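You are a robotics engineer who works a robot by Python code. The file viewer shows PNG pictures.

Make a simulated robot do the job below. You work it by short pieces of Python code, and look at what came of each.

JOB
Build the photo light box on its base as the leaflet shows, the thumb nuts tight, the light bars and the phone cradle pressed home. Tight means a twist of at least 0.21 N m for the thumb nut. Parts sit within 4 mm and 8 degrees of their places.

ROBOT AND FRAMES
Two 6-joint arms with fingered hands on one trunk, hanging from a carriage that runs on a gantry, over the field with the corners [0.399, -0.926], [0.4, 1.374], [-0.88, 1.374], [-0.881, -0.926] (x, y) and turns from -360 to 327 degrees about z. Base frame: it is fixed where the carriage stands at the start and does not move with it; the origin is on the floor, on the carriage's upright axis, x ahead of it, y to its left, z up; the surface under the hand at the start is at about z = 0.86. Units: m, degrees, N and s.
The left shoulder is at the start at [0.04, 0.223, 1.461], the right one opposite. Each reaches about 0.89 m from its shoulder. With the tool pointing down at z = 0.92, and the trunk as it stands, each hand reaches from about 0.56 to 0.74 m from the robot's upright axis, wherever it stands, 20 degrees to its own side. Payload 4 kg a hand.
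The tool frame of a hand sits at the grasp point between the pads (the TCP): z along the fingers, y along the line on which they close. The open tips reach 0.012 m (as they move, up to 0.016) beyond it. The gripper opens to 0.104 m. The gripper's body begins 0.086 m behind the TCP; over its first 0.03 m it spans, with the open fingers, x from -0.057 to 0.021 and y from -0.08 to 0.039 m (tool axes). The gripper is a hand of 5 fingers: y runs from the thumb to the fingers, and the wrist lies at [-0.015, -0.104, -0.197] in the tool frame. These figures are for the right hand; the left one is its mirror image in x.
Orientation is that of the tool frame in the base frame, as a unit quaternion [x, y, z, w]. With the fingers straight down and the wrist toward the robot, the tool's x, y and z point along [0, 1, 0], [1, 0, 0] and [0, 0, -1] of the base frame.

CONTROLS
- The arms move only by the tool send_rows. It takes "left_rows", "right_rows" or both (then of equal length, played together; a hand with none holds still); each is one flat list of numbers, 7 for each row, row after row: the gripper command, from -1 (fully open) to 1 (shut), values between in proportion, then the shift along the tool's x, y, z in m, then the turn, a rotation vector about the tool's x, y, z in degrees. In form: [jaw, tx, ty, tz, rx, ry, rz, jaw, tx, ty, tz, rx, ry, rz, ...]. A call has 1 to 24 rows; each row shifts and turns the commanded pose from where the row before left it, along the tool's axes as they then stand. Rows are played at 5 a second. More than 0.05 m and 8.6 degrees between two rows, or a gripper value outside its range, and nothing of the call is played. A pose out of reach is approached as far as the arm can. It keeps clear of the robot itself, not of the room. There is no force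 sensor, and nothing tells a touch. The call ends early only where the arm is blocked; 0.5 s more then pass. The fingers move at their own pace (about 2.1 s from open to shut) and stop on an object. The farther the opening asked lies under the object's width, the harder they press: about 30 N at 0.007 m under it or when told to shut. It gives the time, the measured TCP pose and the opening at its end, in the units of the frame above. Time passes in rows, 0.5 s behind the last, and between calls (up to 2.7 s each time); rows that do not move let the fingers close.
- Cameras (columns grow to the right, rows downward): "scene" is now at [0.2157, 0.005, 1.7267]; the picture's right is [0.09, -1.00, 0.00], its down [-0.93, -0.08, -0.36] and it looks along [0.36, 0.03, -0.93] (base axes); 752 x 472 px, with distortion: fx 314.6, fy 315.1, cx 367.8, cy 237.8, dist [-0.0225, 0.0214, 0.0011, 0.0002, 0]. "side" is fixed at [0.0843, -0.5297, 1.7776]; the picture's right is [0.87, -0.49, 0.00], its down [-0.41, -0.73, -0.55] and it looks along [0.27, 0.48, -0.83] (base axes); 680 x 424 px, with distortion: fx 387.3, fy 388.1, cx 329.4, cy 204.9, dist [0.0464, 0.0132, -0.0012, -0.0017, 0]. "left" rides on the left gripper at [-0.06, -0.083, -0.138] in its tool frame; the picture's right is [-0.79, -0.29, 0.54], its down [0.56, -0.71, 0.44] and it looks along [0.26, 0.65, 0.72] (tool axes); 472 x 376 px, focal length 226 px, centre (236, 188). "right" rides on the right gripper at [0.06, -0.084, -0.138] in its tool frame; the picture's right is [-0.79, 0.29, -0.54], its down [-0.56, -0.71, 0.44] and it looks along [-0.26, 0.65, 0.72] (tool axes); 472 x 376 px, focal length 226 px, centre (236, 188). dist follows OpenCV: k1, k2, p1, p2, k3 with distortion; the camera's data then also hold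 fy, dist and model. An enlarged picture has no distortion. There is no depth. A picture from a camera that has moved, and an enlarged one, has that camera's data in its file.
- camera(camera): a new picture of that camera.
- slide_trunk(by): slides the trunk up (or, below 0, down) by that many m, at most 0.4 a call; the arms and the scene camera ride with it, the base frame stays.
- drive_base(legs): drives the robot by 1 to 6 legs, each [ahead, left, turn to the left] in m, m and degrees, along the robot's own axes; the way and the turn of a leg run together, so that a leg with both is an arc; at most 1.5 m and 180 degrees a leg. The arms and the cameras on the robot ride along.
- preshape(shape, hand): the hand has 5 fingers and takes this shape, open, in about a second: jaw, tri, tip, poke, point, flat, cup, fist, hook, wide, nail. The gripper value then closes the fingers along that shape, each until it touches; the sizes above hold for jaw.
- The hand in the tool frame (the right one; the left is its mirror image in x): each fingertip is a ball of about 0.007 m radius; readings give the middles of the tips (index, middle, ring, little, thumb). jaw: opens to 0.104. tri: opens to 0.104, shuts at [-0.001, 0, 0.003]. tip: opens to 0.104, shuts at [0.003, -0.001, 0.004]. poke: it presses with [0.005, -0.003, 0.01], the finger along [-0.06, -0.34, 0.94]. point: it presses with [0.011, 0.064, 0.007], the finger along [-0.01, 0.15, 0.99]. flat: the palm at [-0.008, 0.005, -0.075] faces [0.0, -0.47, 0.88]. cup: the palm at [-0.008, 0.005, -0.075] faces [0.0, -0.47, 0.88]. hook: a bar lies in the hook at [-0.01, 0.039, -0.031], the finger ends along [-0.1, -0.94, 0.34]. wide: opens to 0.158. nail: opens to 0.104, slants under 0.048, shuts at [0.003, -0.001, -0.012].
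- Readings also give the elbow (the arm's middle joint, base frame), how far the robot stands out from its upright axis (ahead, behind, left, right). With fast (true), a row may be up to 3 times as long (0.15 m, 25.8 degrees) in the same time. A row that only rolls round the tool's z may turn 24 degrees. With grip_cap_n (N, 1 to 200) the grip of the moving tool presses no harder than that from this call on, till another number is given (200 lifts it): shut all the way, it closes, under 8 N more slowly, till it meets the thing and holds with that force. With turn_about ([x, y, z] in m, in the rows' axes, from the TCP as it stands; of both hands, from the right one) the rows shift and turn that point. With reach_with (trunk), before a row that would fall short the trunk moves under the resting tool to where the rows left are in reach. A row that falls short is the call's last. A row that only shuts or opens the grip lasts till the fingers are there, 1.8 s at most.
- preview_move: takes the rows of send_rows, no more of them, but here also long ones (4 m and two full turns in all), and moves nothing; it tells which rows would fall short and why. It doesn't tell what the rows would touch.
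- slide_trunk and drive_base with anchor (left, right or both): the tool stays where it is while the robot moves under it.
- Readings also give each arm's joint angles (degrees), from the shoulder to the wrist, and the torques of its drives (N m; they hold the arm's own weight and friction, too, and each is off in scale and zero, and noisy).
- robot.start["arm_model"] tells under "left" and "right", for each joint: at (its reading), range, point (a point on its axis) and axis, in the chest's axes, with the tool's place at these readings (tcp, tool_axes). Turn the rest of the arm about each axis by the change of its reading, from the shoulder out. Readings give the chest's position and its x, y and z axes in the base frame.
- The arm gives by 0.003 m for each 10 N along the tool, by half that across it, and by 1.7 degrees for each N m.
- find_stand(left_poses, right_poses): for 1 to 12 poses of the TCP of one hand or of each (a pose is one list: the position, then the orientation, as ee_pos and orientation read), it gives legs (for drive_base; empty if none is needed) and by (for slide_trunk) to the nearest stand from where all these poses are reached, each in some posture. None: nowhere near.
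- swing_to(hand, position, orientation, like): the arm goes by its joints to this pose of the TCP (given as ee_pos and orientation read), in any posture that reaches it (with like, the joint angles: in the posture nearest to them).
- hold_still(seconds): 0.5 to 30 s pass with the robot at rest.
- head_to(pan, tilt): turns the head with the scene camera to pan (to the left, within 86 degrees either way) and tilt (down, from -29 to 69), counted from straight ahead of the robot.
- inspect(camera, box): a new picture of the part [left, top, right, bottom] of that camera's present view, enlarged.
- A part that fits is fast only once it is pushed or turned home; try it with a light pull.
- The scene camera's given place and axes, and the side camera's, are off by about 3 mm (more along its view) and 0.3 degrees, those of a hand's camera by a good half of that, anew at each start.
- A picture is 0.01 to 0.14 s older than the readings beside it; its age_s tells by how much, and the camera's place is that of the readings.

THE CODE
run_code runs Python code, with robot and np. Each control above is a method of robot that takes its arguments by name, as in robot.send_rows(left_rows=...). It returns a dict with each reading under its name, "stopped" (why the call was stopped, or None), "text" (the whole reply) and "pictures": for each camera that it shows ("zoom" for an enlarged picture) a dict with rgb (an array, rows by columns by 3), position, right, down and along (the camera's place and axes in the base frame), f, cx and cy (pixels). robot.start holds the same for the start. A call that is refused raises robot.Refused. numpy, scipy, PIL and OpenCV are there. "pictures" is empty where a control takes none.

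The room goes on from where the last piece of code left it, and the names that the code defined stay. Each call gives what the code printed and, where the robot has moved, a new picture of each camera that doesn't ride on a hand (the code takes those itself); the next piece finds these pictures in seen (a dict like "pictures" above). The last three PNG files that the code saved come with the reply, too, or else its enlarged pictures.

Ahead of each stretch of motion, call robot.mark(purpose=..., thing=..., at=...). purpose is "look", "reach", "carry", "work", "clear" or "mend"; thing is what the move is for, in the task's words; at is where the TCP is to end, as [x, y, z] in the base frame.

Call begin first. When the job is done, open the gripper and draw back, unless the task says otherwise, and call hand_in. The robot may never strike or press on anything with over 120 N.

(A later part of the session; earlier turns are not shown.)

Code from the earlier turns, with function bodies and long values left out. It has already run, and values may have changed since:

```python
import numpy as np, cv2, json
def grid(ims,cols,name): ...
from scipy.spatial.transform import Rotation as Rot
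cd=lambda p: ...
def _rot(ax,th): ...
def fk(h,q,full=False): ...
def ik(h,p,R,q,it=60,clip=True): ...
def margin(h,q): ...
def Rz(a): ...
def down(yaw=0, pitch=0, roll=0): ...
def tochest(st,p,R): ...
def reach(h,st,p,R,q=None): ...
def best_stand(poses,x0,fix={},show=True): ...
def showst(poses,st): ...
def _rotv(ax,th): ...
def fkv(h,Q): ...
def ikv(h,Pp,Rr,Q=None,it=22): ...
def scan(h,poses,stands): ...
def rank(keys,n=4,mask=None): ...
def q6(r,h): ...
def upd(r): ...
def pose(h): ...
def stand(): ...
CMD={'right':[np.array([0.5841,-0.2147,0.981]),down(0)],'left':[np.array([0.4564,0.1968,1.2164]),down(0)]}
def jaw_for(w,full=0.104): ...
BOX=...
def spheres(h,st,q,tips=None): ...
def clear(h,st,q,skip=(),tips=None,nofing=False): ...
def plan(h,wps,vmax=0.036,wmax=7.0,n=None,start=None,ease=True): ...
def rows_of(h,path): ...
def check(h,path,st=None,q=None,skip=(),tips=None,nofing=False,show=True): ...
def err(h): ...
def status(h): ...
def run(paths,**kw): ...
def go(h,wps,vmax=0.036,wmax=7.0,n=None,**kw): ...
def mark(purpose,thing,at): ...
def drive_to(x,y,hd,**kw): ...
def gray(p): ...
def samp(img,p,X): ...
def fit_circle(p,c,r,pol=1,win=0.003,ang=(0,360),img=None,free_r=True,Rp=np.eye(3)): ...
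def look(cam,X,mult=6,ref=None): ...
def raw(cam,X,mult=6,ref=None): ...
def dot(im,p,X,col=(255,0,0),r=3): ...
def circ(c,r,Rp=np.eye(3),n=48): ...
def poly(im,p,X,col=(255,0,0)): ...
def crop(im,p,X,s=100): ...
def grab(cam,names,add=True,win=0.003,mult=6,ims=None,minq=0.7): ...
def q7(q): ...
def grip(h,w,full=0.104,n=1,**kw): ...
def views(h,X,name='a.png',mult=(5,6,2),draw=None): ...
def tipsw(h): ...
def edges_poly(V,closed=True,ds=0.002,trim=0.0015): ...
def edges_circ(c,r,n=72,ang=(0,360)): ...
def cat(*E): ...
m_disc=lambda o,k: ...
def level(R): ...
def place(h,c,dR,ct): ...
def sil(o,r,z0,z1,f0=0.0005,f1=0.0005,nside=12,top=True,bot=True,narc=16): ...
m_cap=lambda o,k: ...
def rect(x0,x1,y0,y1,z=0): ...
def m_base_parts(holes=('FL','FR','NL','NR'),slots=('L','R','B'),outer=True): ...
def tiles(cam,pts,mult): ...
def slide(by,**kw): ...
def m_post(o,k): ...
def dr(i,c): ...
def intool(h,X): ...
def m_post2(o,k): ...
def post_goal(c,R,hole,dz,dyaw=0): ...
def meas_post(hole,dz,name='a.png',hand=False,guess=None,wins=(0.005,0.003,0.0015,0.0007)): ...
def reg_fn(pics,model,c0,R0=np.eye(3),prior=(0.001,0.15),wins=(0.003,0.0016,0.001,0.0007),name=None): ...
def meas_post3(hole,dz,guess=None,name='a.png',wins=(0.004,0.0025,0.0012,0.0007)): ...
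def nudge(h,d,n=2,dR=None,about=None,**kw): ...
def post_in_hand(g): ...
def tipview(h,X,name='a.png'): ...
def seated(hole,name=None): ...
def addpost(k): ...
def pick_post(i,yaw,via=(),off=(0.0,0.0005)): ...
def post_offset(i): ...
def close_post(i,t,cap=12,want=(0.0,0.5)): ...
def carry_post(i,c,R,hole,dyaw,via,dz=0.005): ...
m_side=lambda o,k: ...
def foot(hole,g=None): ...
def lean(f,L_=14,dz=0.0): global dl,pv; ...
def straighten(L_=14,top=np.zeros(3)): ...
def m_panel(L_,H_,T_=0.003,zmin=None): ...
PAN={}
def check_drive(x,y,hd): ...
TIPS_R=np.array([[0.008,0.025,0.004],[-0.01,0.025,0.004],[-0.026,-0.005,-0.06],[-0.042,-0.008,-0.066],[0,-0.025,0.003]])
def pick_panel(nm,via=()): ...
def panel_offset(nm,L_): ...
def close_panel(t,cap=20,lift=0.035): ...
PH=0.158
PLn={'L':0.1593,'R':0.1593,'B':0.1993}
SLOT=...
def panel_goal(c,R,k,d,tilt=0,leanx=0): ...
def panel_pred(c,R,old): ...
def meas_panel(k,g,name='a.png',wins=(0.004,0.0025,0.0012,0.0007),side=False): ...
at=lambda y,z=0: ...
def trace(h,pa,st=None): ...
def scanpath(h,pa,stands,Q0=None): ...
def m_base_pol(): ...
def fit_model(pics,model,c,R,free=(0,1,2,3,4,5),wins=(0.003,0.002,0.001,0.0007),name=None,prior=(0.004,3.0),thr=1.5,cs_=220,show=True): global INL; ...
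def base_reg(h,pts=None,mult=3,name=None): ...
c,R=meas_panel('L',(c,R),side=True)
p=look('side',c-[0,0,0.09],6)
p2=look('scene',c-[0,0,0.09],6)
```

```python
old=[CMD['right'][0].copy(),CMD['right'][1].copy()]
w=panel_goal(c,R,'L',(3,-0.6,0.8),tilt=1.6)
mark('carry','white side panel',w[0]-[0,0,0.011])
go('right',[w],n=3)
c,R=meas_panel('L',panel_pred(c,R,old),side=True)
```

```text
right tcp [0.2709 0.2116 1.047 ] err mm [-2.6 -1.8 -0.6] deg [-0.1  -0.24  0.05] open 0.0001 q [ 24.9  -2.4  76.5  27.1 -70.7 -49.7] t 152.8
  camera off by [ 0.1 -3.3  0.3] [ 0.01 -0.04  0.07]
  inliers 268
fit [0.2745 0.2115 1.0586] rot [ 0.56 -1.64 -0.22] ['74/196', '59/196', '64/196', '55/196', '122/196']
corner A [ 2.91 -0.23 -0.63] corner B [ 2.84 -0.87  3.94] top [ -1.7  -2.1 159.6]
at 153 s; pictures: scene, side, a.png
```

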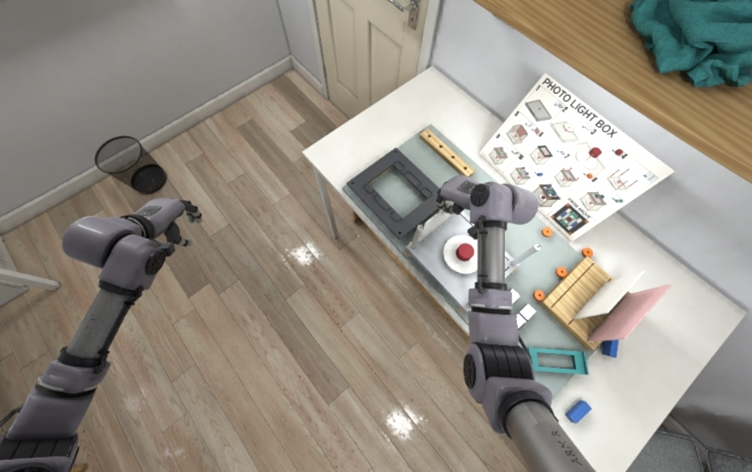

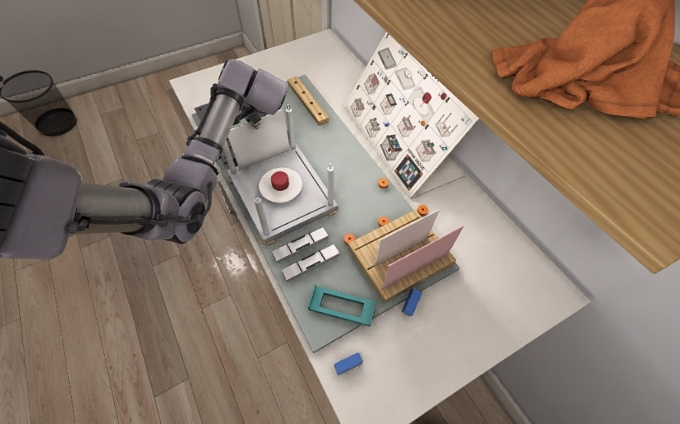

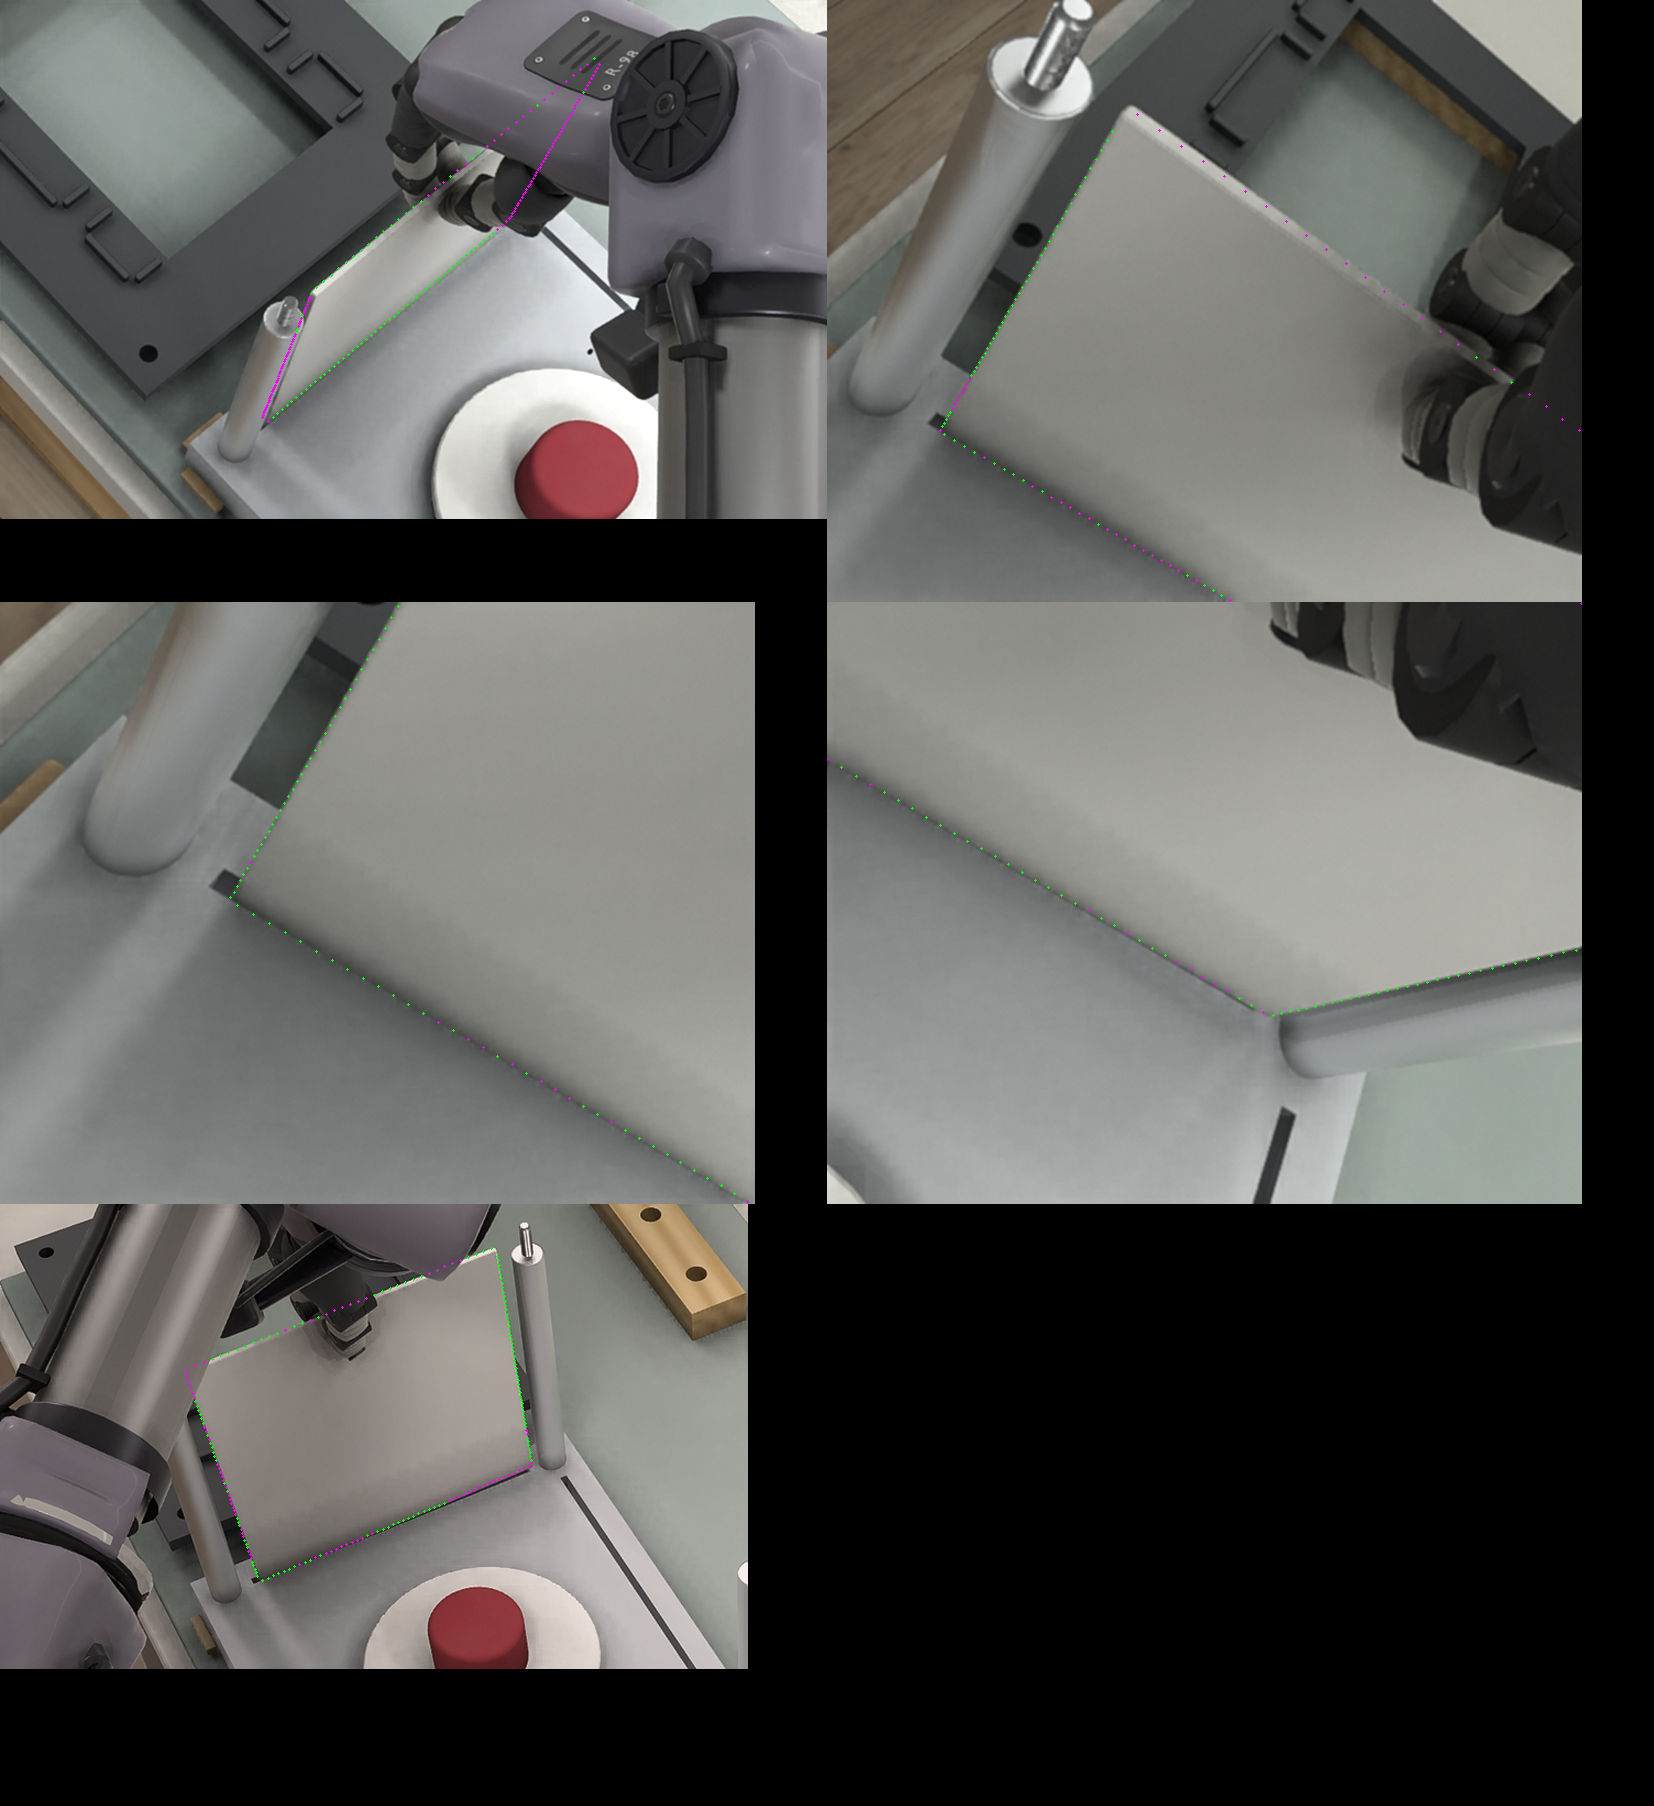

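```python
old=[CMD['right'][0].copy(),CMD['right'][1].copy()]
w1_=panel_goal(c,R,'L',(1.5,0.1,-2.2),tilt=1.5,leanx=0.2);w2_=panel_goal(c,R,'L',(-0.5,0.1,-3.2),tilt=1.3)
go('right',[w1_,w2_],n=3)
c,R=meas_panel('L',panel_pred(c,R,old),side=True)
```

```text
right tcp [0.2686 0.2149 1.0437] err mm [-2.4 -0.6 -0.9] deg [ 0.01 -0.25 -0.05] open 0.0001 q [ 25.3  -2.8  75.4  26.7 -70.5 -49.7] t 153.9
  camera off by [-0.2 -4.4 -0.9] [ 0.09 -0.05  0.17]
  inliers 276
fit [0.2716 0.2141 1.056 ] rot [-0.15 -2.06 -0.33] ['99/196', '88/196', '66/196', '34/196', '115/196']
corner A [ 1.22  0.52 -3.77] corner B [ 1.12 -0.4   1.96] top [ -4.5   0.5 157. ]
at 154 s; pictures: scene, side, a.png
```

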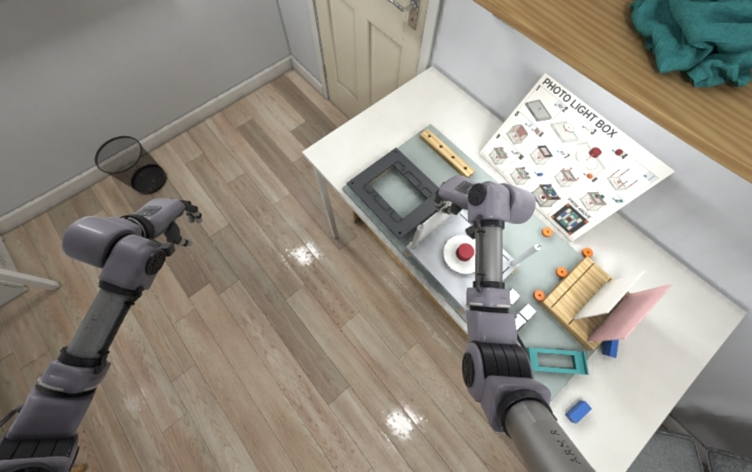

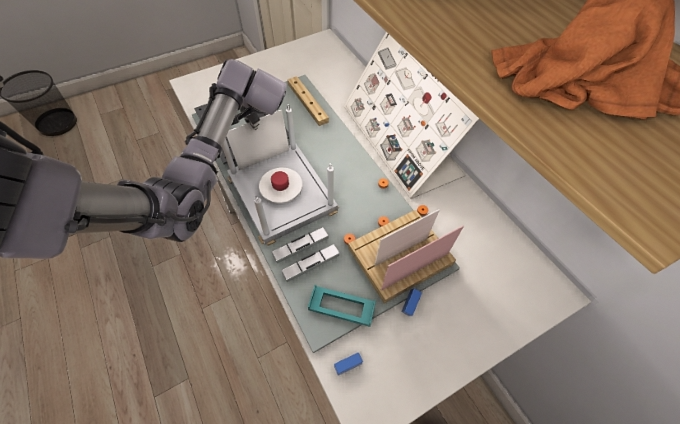

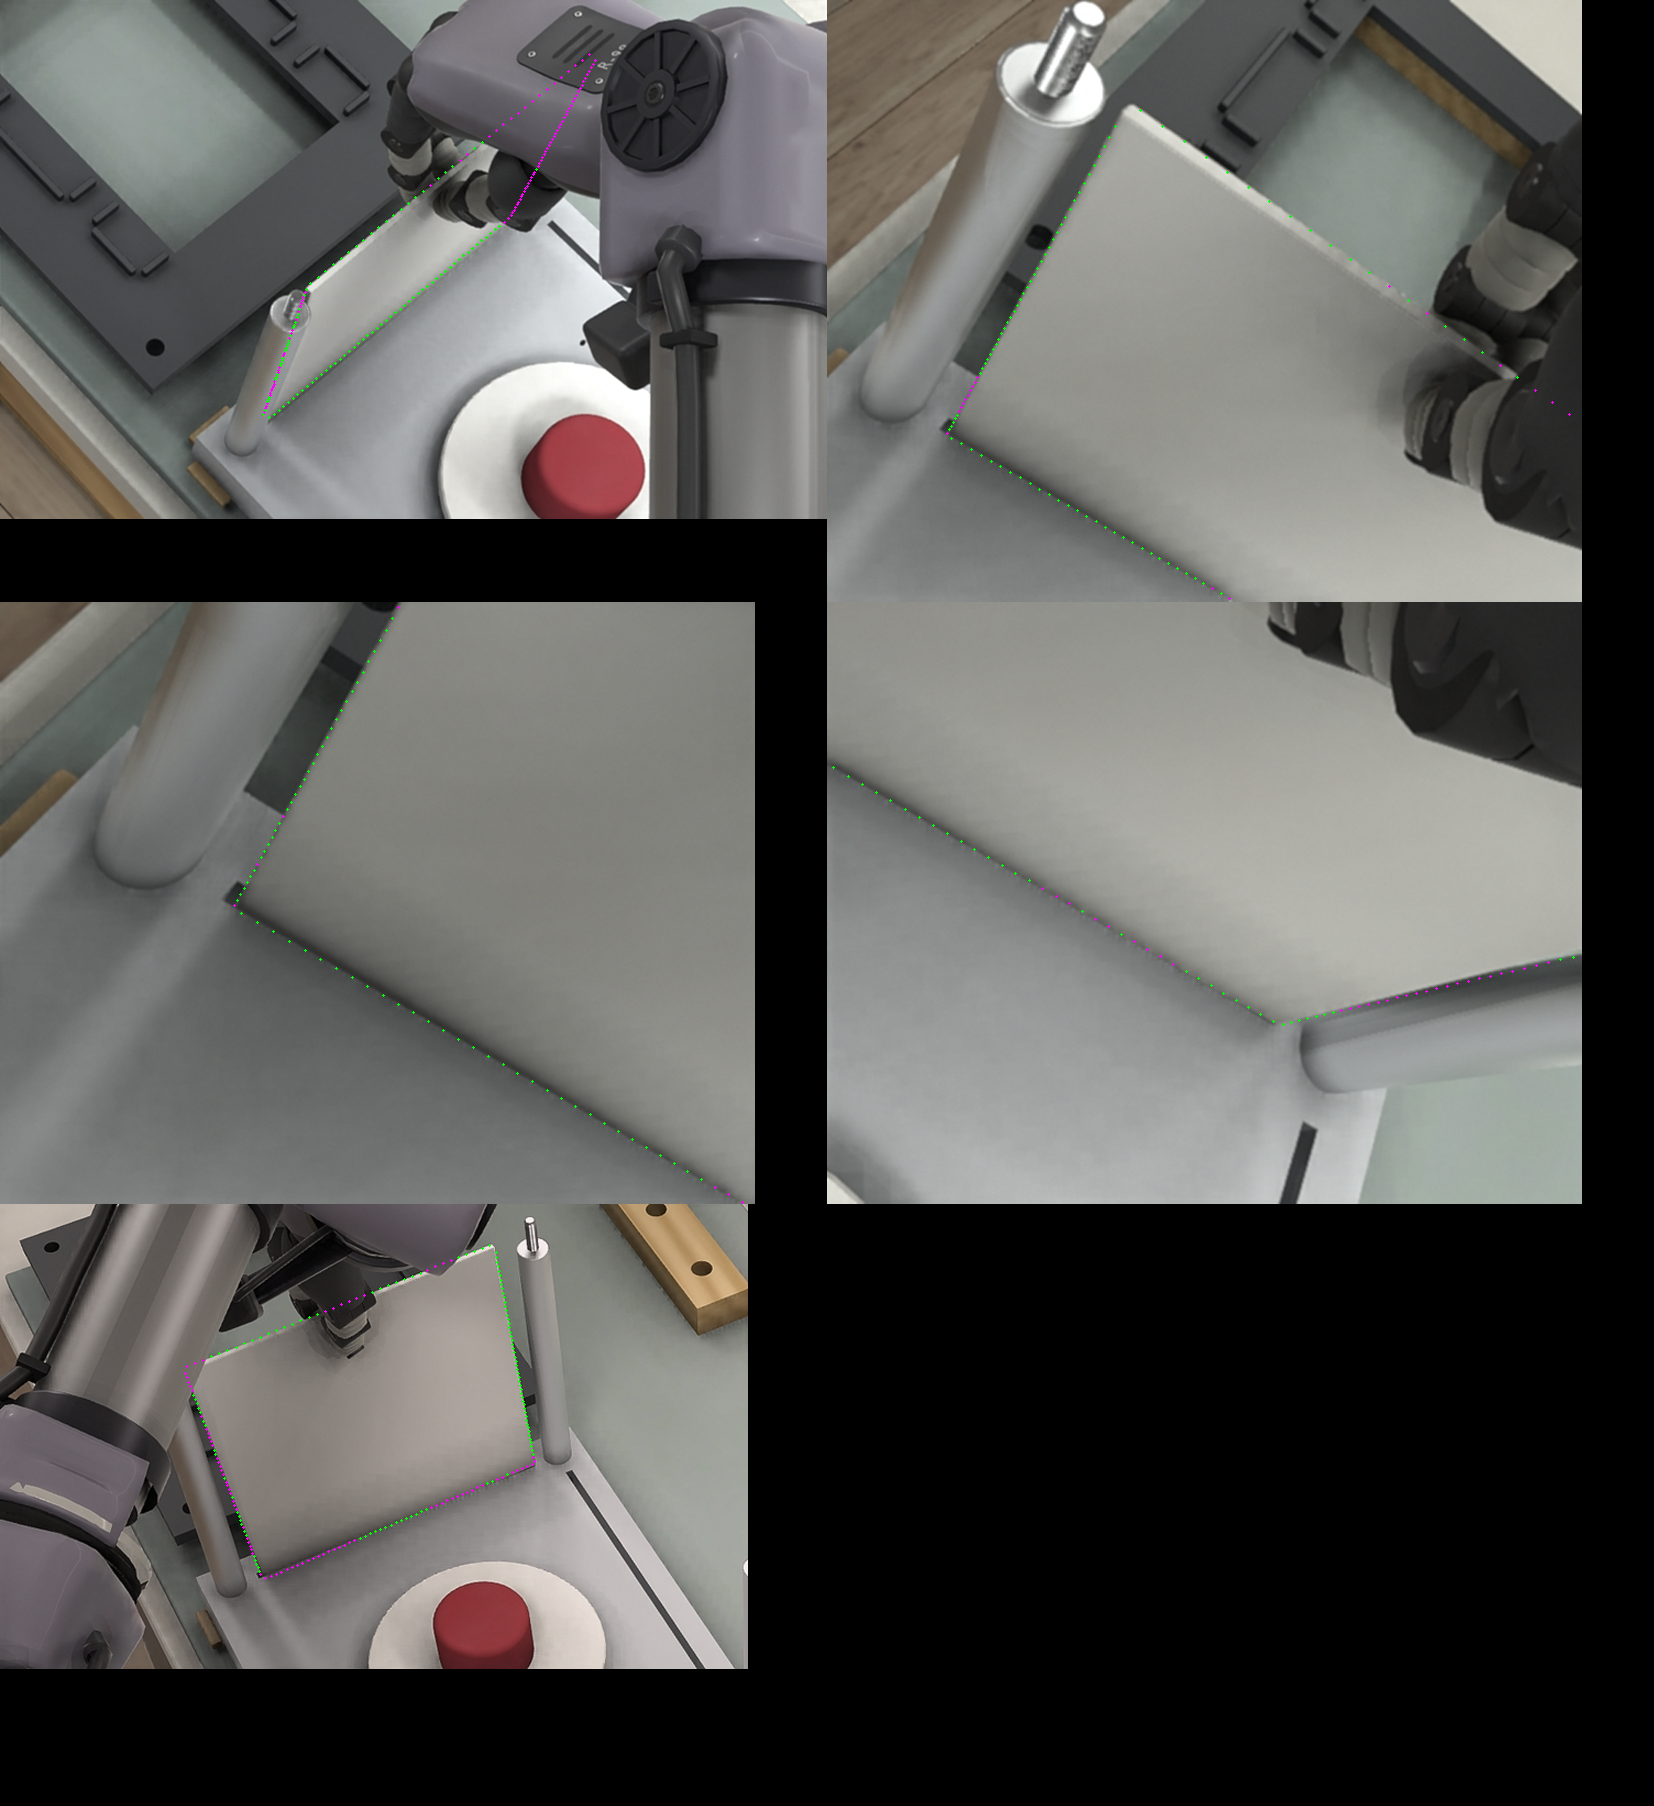

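```python
old=[CMD['right'][0].copy(),CMD['right'][1].copy()]
w1_=panel_goal(c,R,'L',(-1.8,0.3,-3.6),tilt=1.6);w2_=panel_goal(c,R,'L',(-1.8,0.2,-4.0),tilt=0.4)
go('right',[w1_,w2_],n=4)
c,R=meas_panel('L',panel_pred(c,R,old),side=True)
```

```text
right tcp [0.2724 0.2145 1.0399] err mm [ 0.2 -0.7 -2.2] deg [ 0.04 -0.1   0.15] open 0.0001 q [ 26.3  -1.9  73.4  29.  -70.8 -50. ] t 155.0
  camera off by [-0.1 -2.5 -0.2] [-0.01 -0.    0.03]
  inliers 270
fit [0.2734 0.2134 1.0537] rot [ 0.31 -0.79 -0.39] ['97/196', '98/196', '66/196', '62/196', '81/196']
corner A [-0.56  1.14 -4.33] corner B [-0.58  0.05 -2.14] top [ -2.8  -0.3 154.7]
at 155 s; pictures: scene, side, a.png
```

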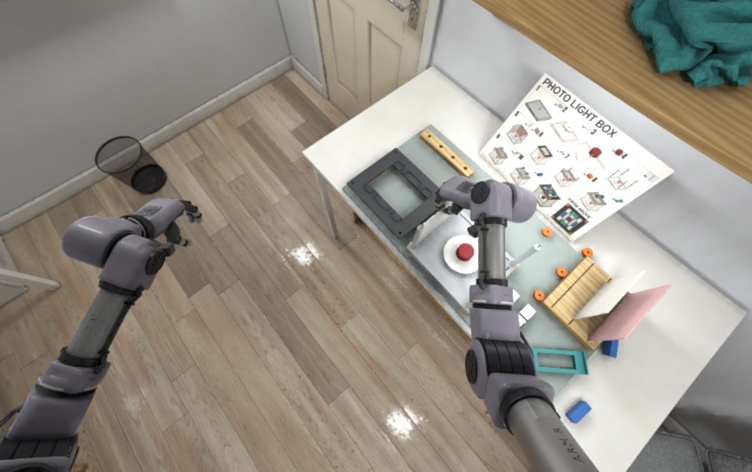

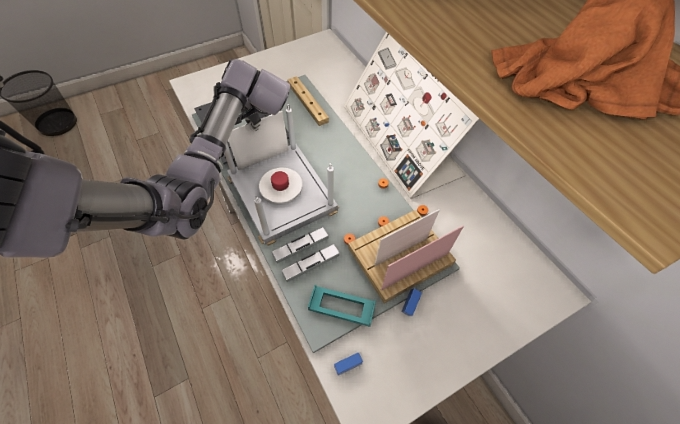

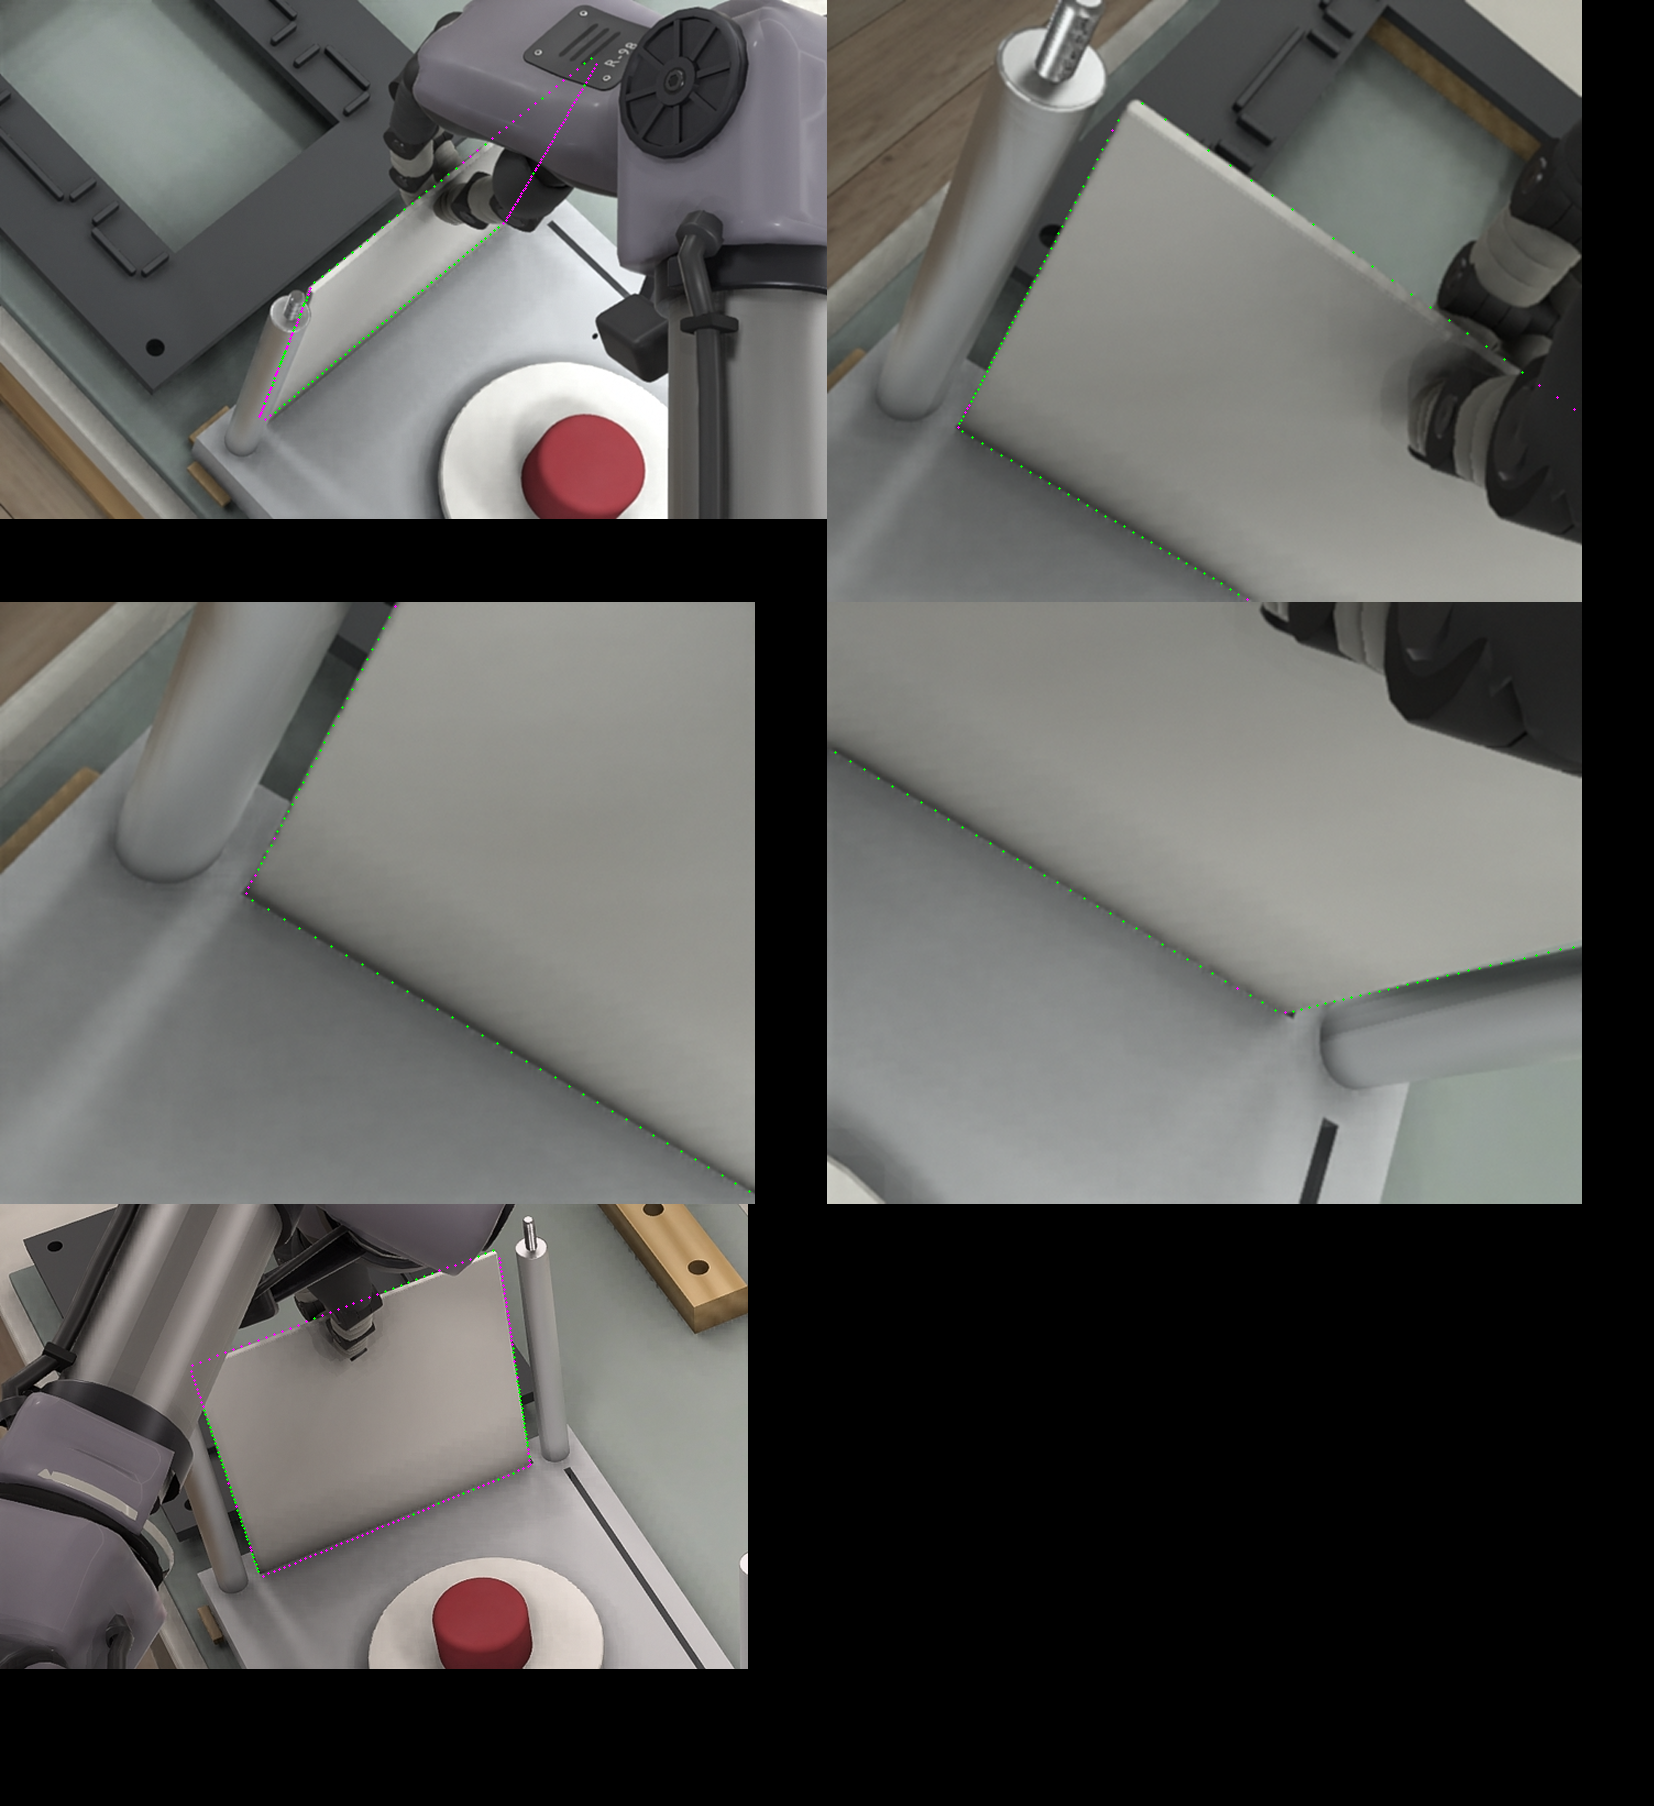

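```python
old=[CMD['right'][0].copy(),CMD['right'][1].copy()]
w=panel_goal(c,R,'L',(0,0.5,-12.0),tilt=0)
go('right',[w],n=4)
def meas_in(k,g,name='a.png',h='right'):
    s,Rs=SLOT[k];L_=PLn[k];c,R=g
    pics=[look('scene',c-[0,0,0.07],6 if k!='B' else 5),look('side',c-[0,0,0.07],5)]
    if h:
        f=base_reg(h);pics.append(f(look(h,c+R@[-0.05,0,-0.04],2.5)))
    c,R=fit_model(pics,m_panel(L_,PH,0.0028,zmin=-0.14),c,R,wins=(0.003,0.002,0.0012,0.0007),name=name)
    loc=lambda v:(Rs.T@(c+R@v-s)*1000)
    print('corner A',(loc([-L_/2,0,-PH])+[L_*500,0,0]).round(2),'corner B',(loc([L_/2,0,-PH])-[L_*500,0,0]).round(2),'top',loc([0,0,0]).round(1));return c,R
c_,R_=panel_pred(c,R,old);c_[2]+=0.001
c,R=meas_in('L',(c_,R_))
```

```text
right tcp [0.2732 0.2156 1.0315] err mm [-1.6 -0.3 -1.9] deg [-0.12  0.01  0.03] open 0.0001 q [ 27.6  -1.6  70.3  29.9 -70.2 -50.8] t 156.3
  camera off by [-0.2 -3.4  0.5] [-0.04 -0.01  0.08]
  inliers 279
fit [0.2751 0.2152 1.0455] rot [-0.06 -0.18 -0.57] ['56/131', '74/131', '60/131']
corner A [ -0.49   2.23 -11.71] corner B [ -0.5    0.65 -11.22] top [ -1.    1.6 146.5]
at 156 s; pictures: scene, side, a.png
```

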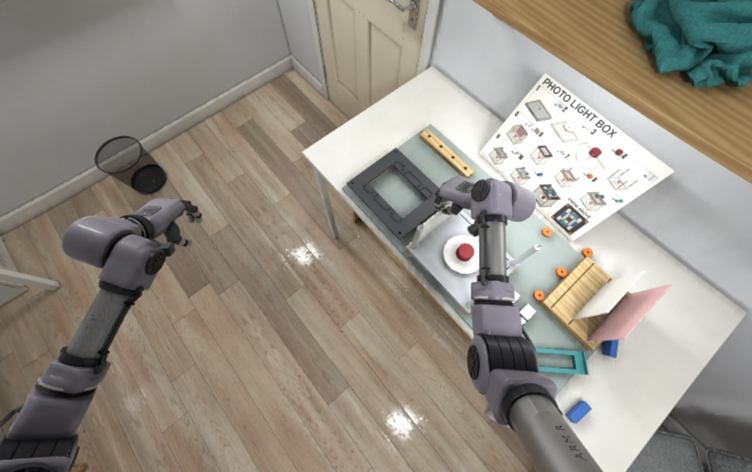

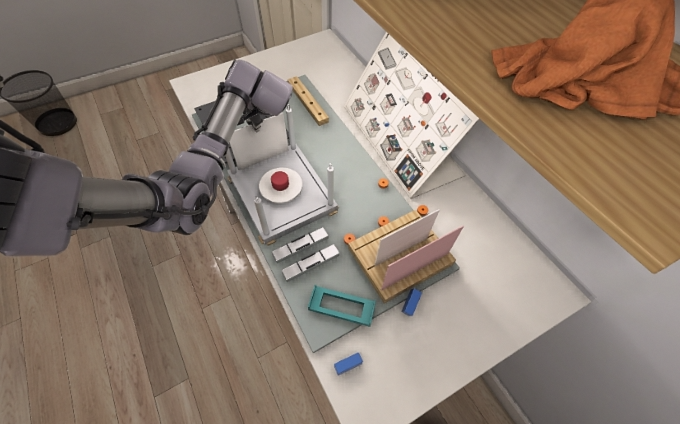

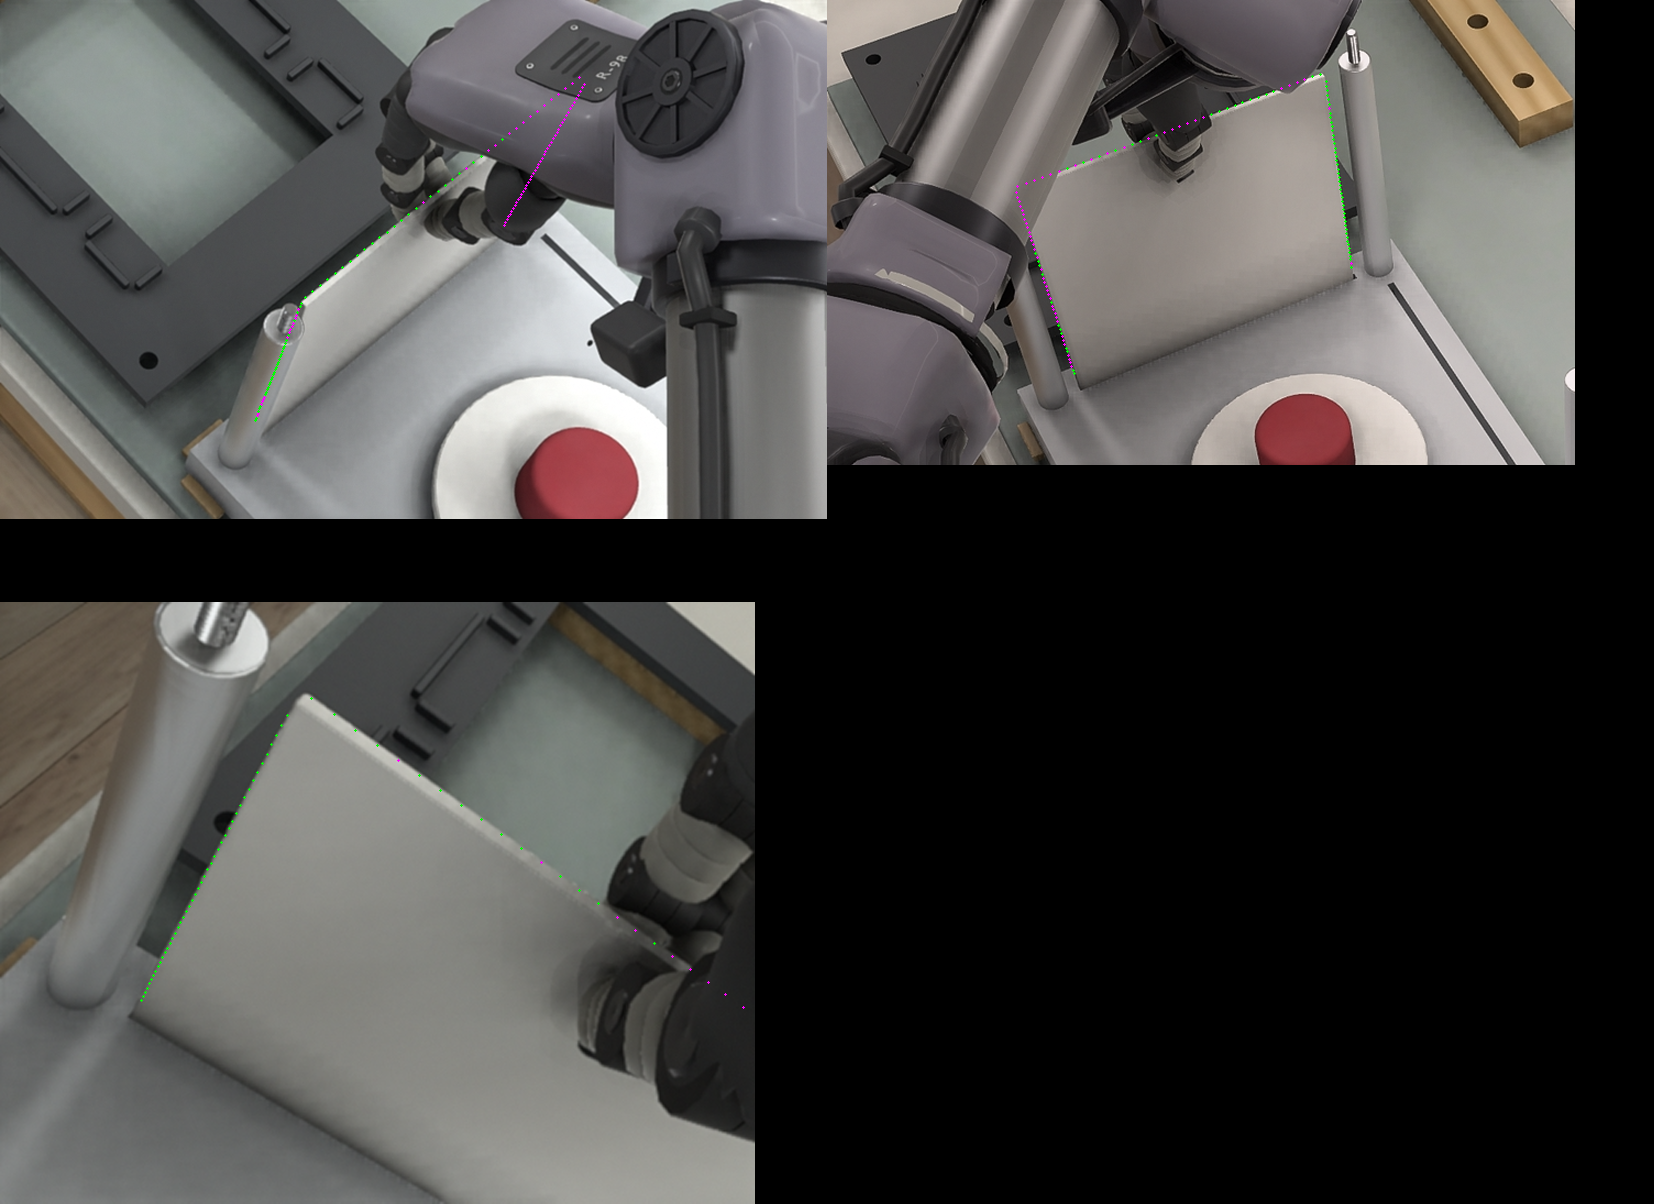

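```python
nudge('right',[0.5,-0.8,-3.5],n=2)
c,R=meas_in('L',(c-[0,0,0.001],R))
```

```text
right tcp [0.2738 0.2165 1.0312] err mm [-1.5  1.4  1.3] deg [-0.   -0.1   0.02] open 0.0001 q [ 27.7  -1.5  70.   30.1 -69.8 -51. ] t 157.0
  camera off by [ 0.5 -4.4 -0.7] [ 0.   -0.03  0.12]
  inliers 271
fit [0.276  0.2155 1.0458] rot [-0.14 -0.2  -0.67] ['53/131', '76/131', '62/131']
corner A [  0.43   2.41 -11.52] corner B [  0.42   0.54 -10.95] top [ -0.1   1.9 146.8]
at 157 s; pictures: scene, side, a.png
```

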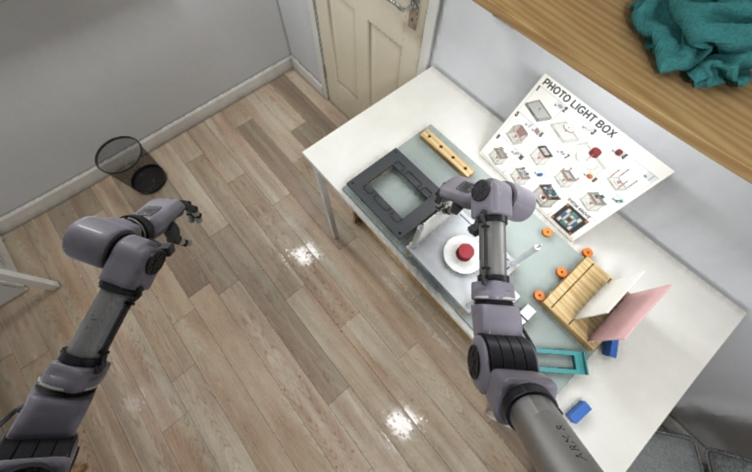

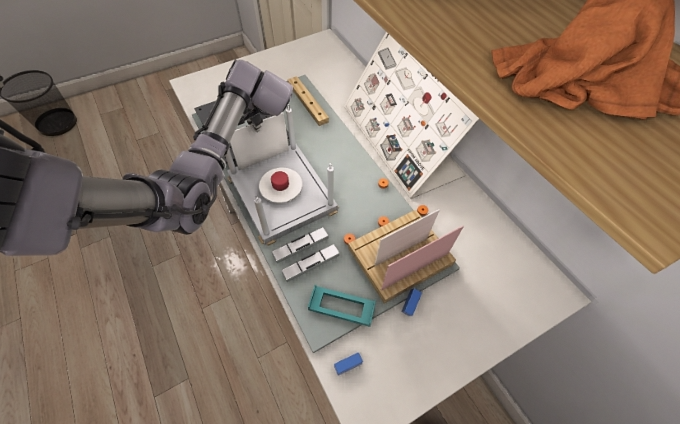

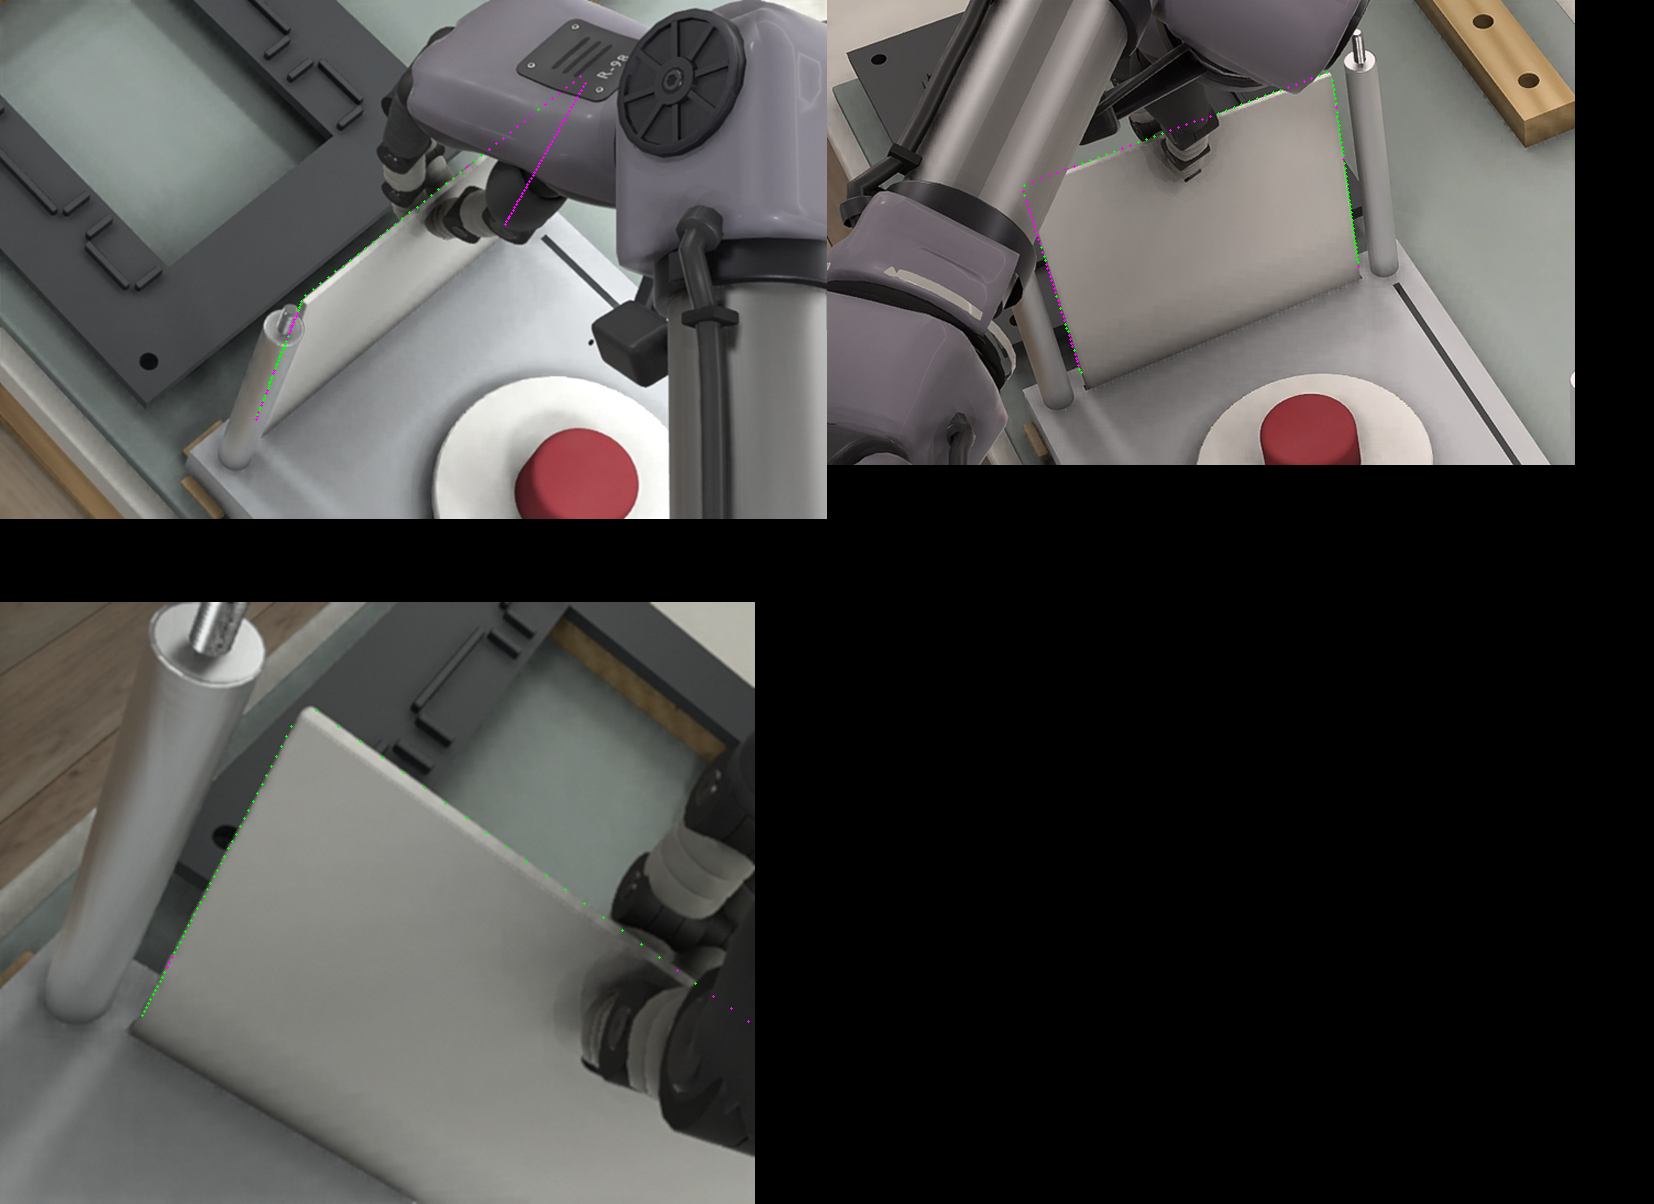

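```python
BOX['w1']=([0.196,0.211,0.9],[0.356,0.216,1.047])
Rpan=CMD['right'][1].copy();print(np.degrees(Rot.from_matrix(Rpan@down(90).T).as_rotvec()))
p0=CMD['right'][0].copy();jo=jaw_for(0.036)
s=PAN['w2'][0];g=np.array([s[0]-0.001,s[1]+0.001,1.023])
pa=[(p0+[0,0,0.002],Rpan,jaw_for(0.02)),(p0+[0,0,0.003],Rpan,jo)]
pb=plan('right',[(p0+[0,0,0.05],Rpan,jo),(np.array([0.30,0.12,1.105]),Rpan,jo),(np.array([0.42,-0.15,1.105]),Rpan,jo),(g+[-0.004,0.004,0.048],Rpan,jo),(g,Rpan,jo)],vmax=0.04,start=pa[-1])
check('right',pa+pb,tips=TIPS_R,skip=('w1','w2'));check('right',pb[4:-4],tips=TIPS_R);trace('right',pb[::2])
```

```text
[4.5908 0.3307 2.7233]
right 23 rows; joint margin (21.5, 4, array([ 28.,  -2.,  78.,  29., -77., -47.])) clear (0.017, 'pink', 'f4', 22) max step 10.0 end [ 25.  49.  39.  87. -78. -94.]
right 13 rows; joint margin (26.6, 0, array([ 24.,   4.,  87.,  34., -82., -44.])) clear (0.026, 'postFR', 'f4', 5) max step 17.0 end [ 11.  57.  63.  96. -74. -77.]
0 [0.275 0.215 1.039] 22 [ 28.  -1.  71.  30. -71. -50.]
1 [0.275 0.215 1.075] 21 [ 28.  -2.  78.  29. -77. -47.]
2 [0.286 0.173 1.098] 27 [ 24.   4.  87.  34. -82. -44.]
3 [0.307 0.099 1.105] 32 [ 18.  15.  95.  45. -83. -42.]
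4 [0.332 0.036 1.105] 36 [ 14.  27.  97.  57. -79. -42.]
5 [ 0.362 -0.027  1.105] 41 [ 10.  39.  95.  69. -74. -46.]
6 [ 0.392 -0.089  1.105] 45 [  7.  49.  89.  81. -70. -53.]
7 [ 0.42  -0.149  1.105] 46 [  6.  56.  81.  92. -69. -62.]
8 [ 0.447 -0.217  1.082] 41 [ 11.  57.  63.  96. -74. -77.]
9 [ 0.454 -0.229  1.046] 38 [ 19.  52.  49.  91. -77. -87.]
10 [ 0.455 -0.23   1.023] 37 [ 25.  49.  39.  87. -78. -94.]
at 157 s; pictures: none, as the robot has not moved
```

```python
mark('clear','white side panel',p0+[0,0,0.05])
run({'right':pa+pb[:3]})
mark('reach','second white side panel',g)
run({'right':pb[3:]})
t=panel_offset('w2',0.1593)
c1,R1=meas_in('L',(c,R),name='b.png',h=None)
```

```text
right tcp [0.2738 0.2143 1.0738] err mm [-1.5 -0.8 -1.3] deg [-0.23 -0.11  0.02] open 0.0319 q [ 27.5  -1.7  77.7  28.7 -76.5 -47. ] t 158.4
right tcp [ 0.4545 -0.2299  1.0222] err mm [-0.6  0.2 -0.8] deg [-0.12 -0.11  0.02] open 0.0347 q [ 24.9  48.4  38.5  86.4 -77.7 -94. ] t 162.6
fit [ 0.4553 -0.2297  1.0352] rot [0. 0. 0.] ['42/123', '39/123']
in tool [ -0.8139   1.1613 -12.9562]
fit [0.2753 0.2142 1.0452] rot [ 0.39 -0.34 -0.52] ['81/131', '108/131']
corner A [  0.08   2.36 -12.27] corner B [  0.07   0.9  -11.34] top [ -0.9   0.6 146.2]
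at 163 s; pictures: scene, side, a.png, b.png
```

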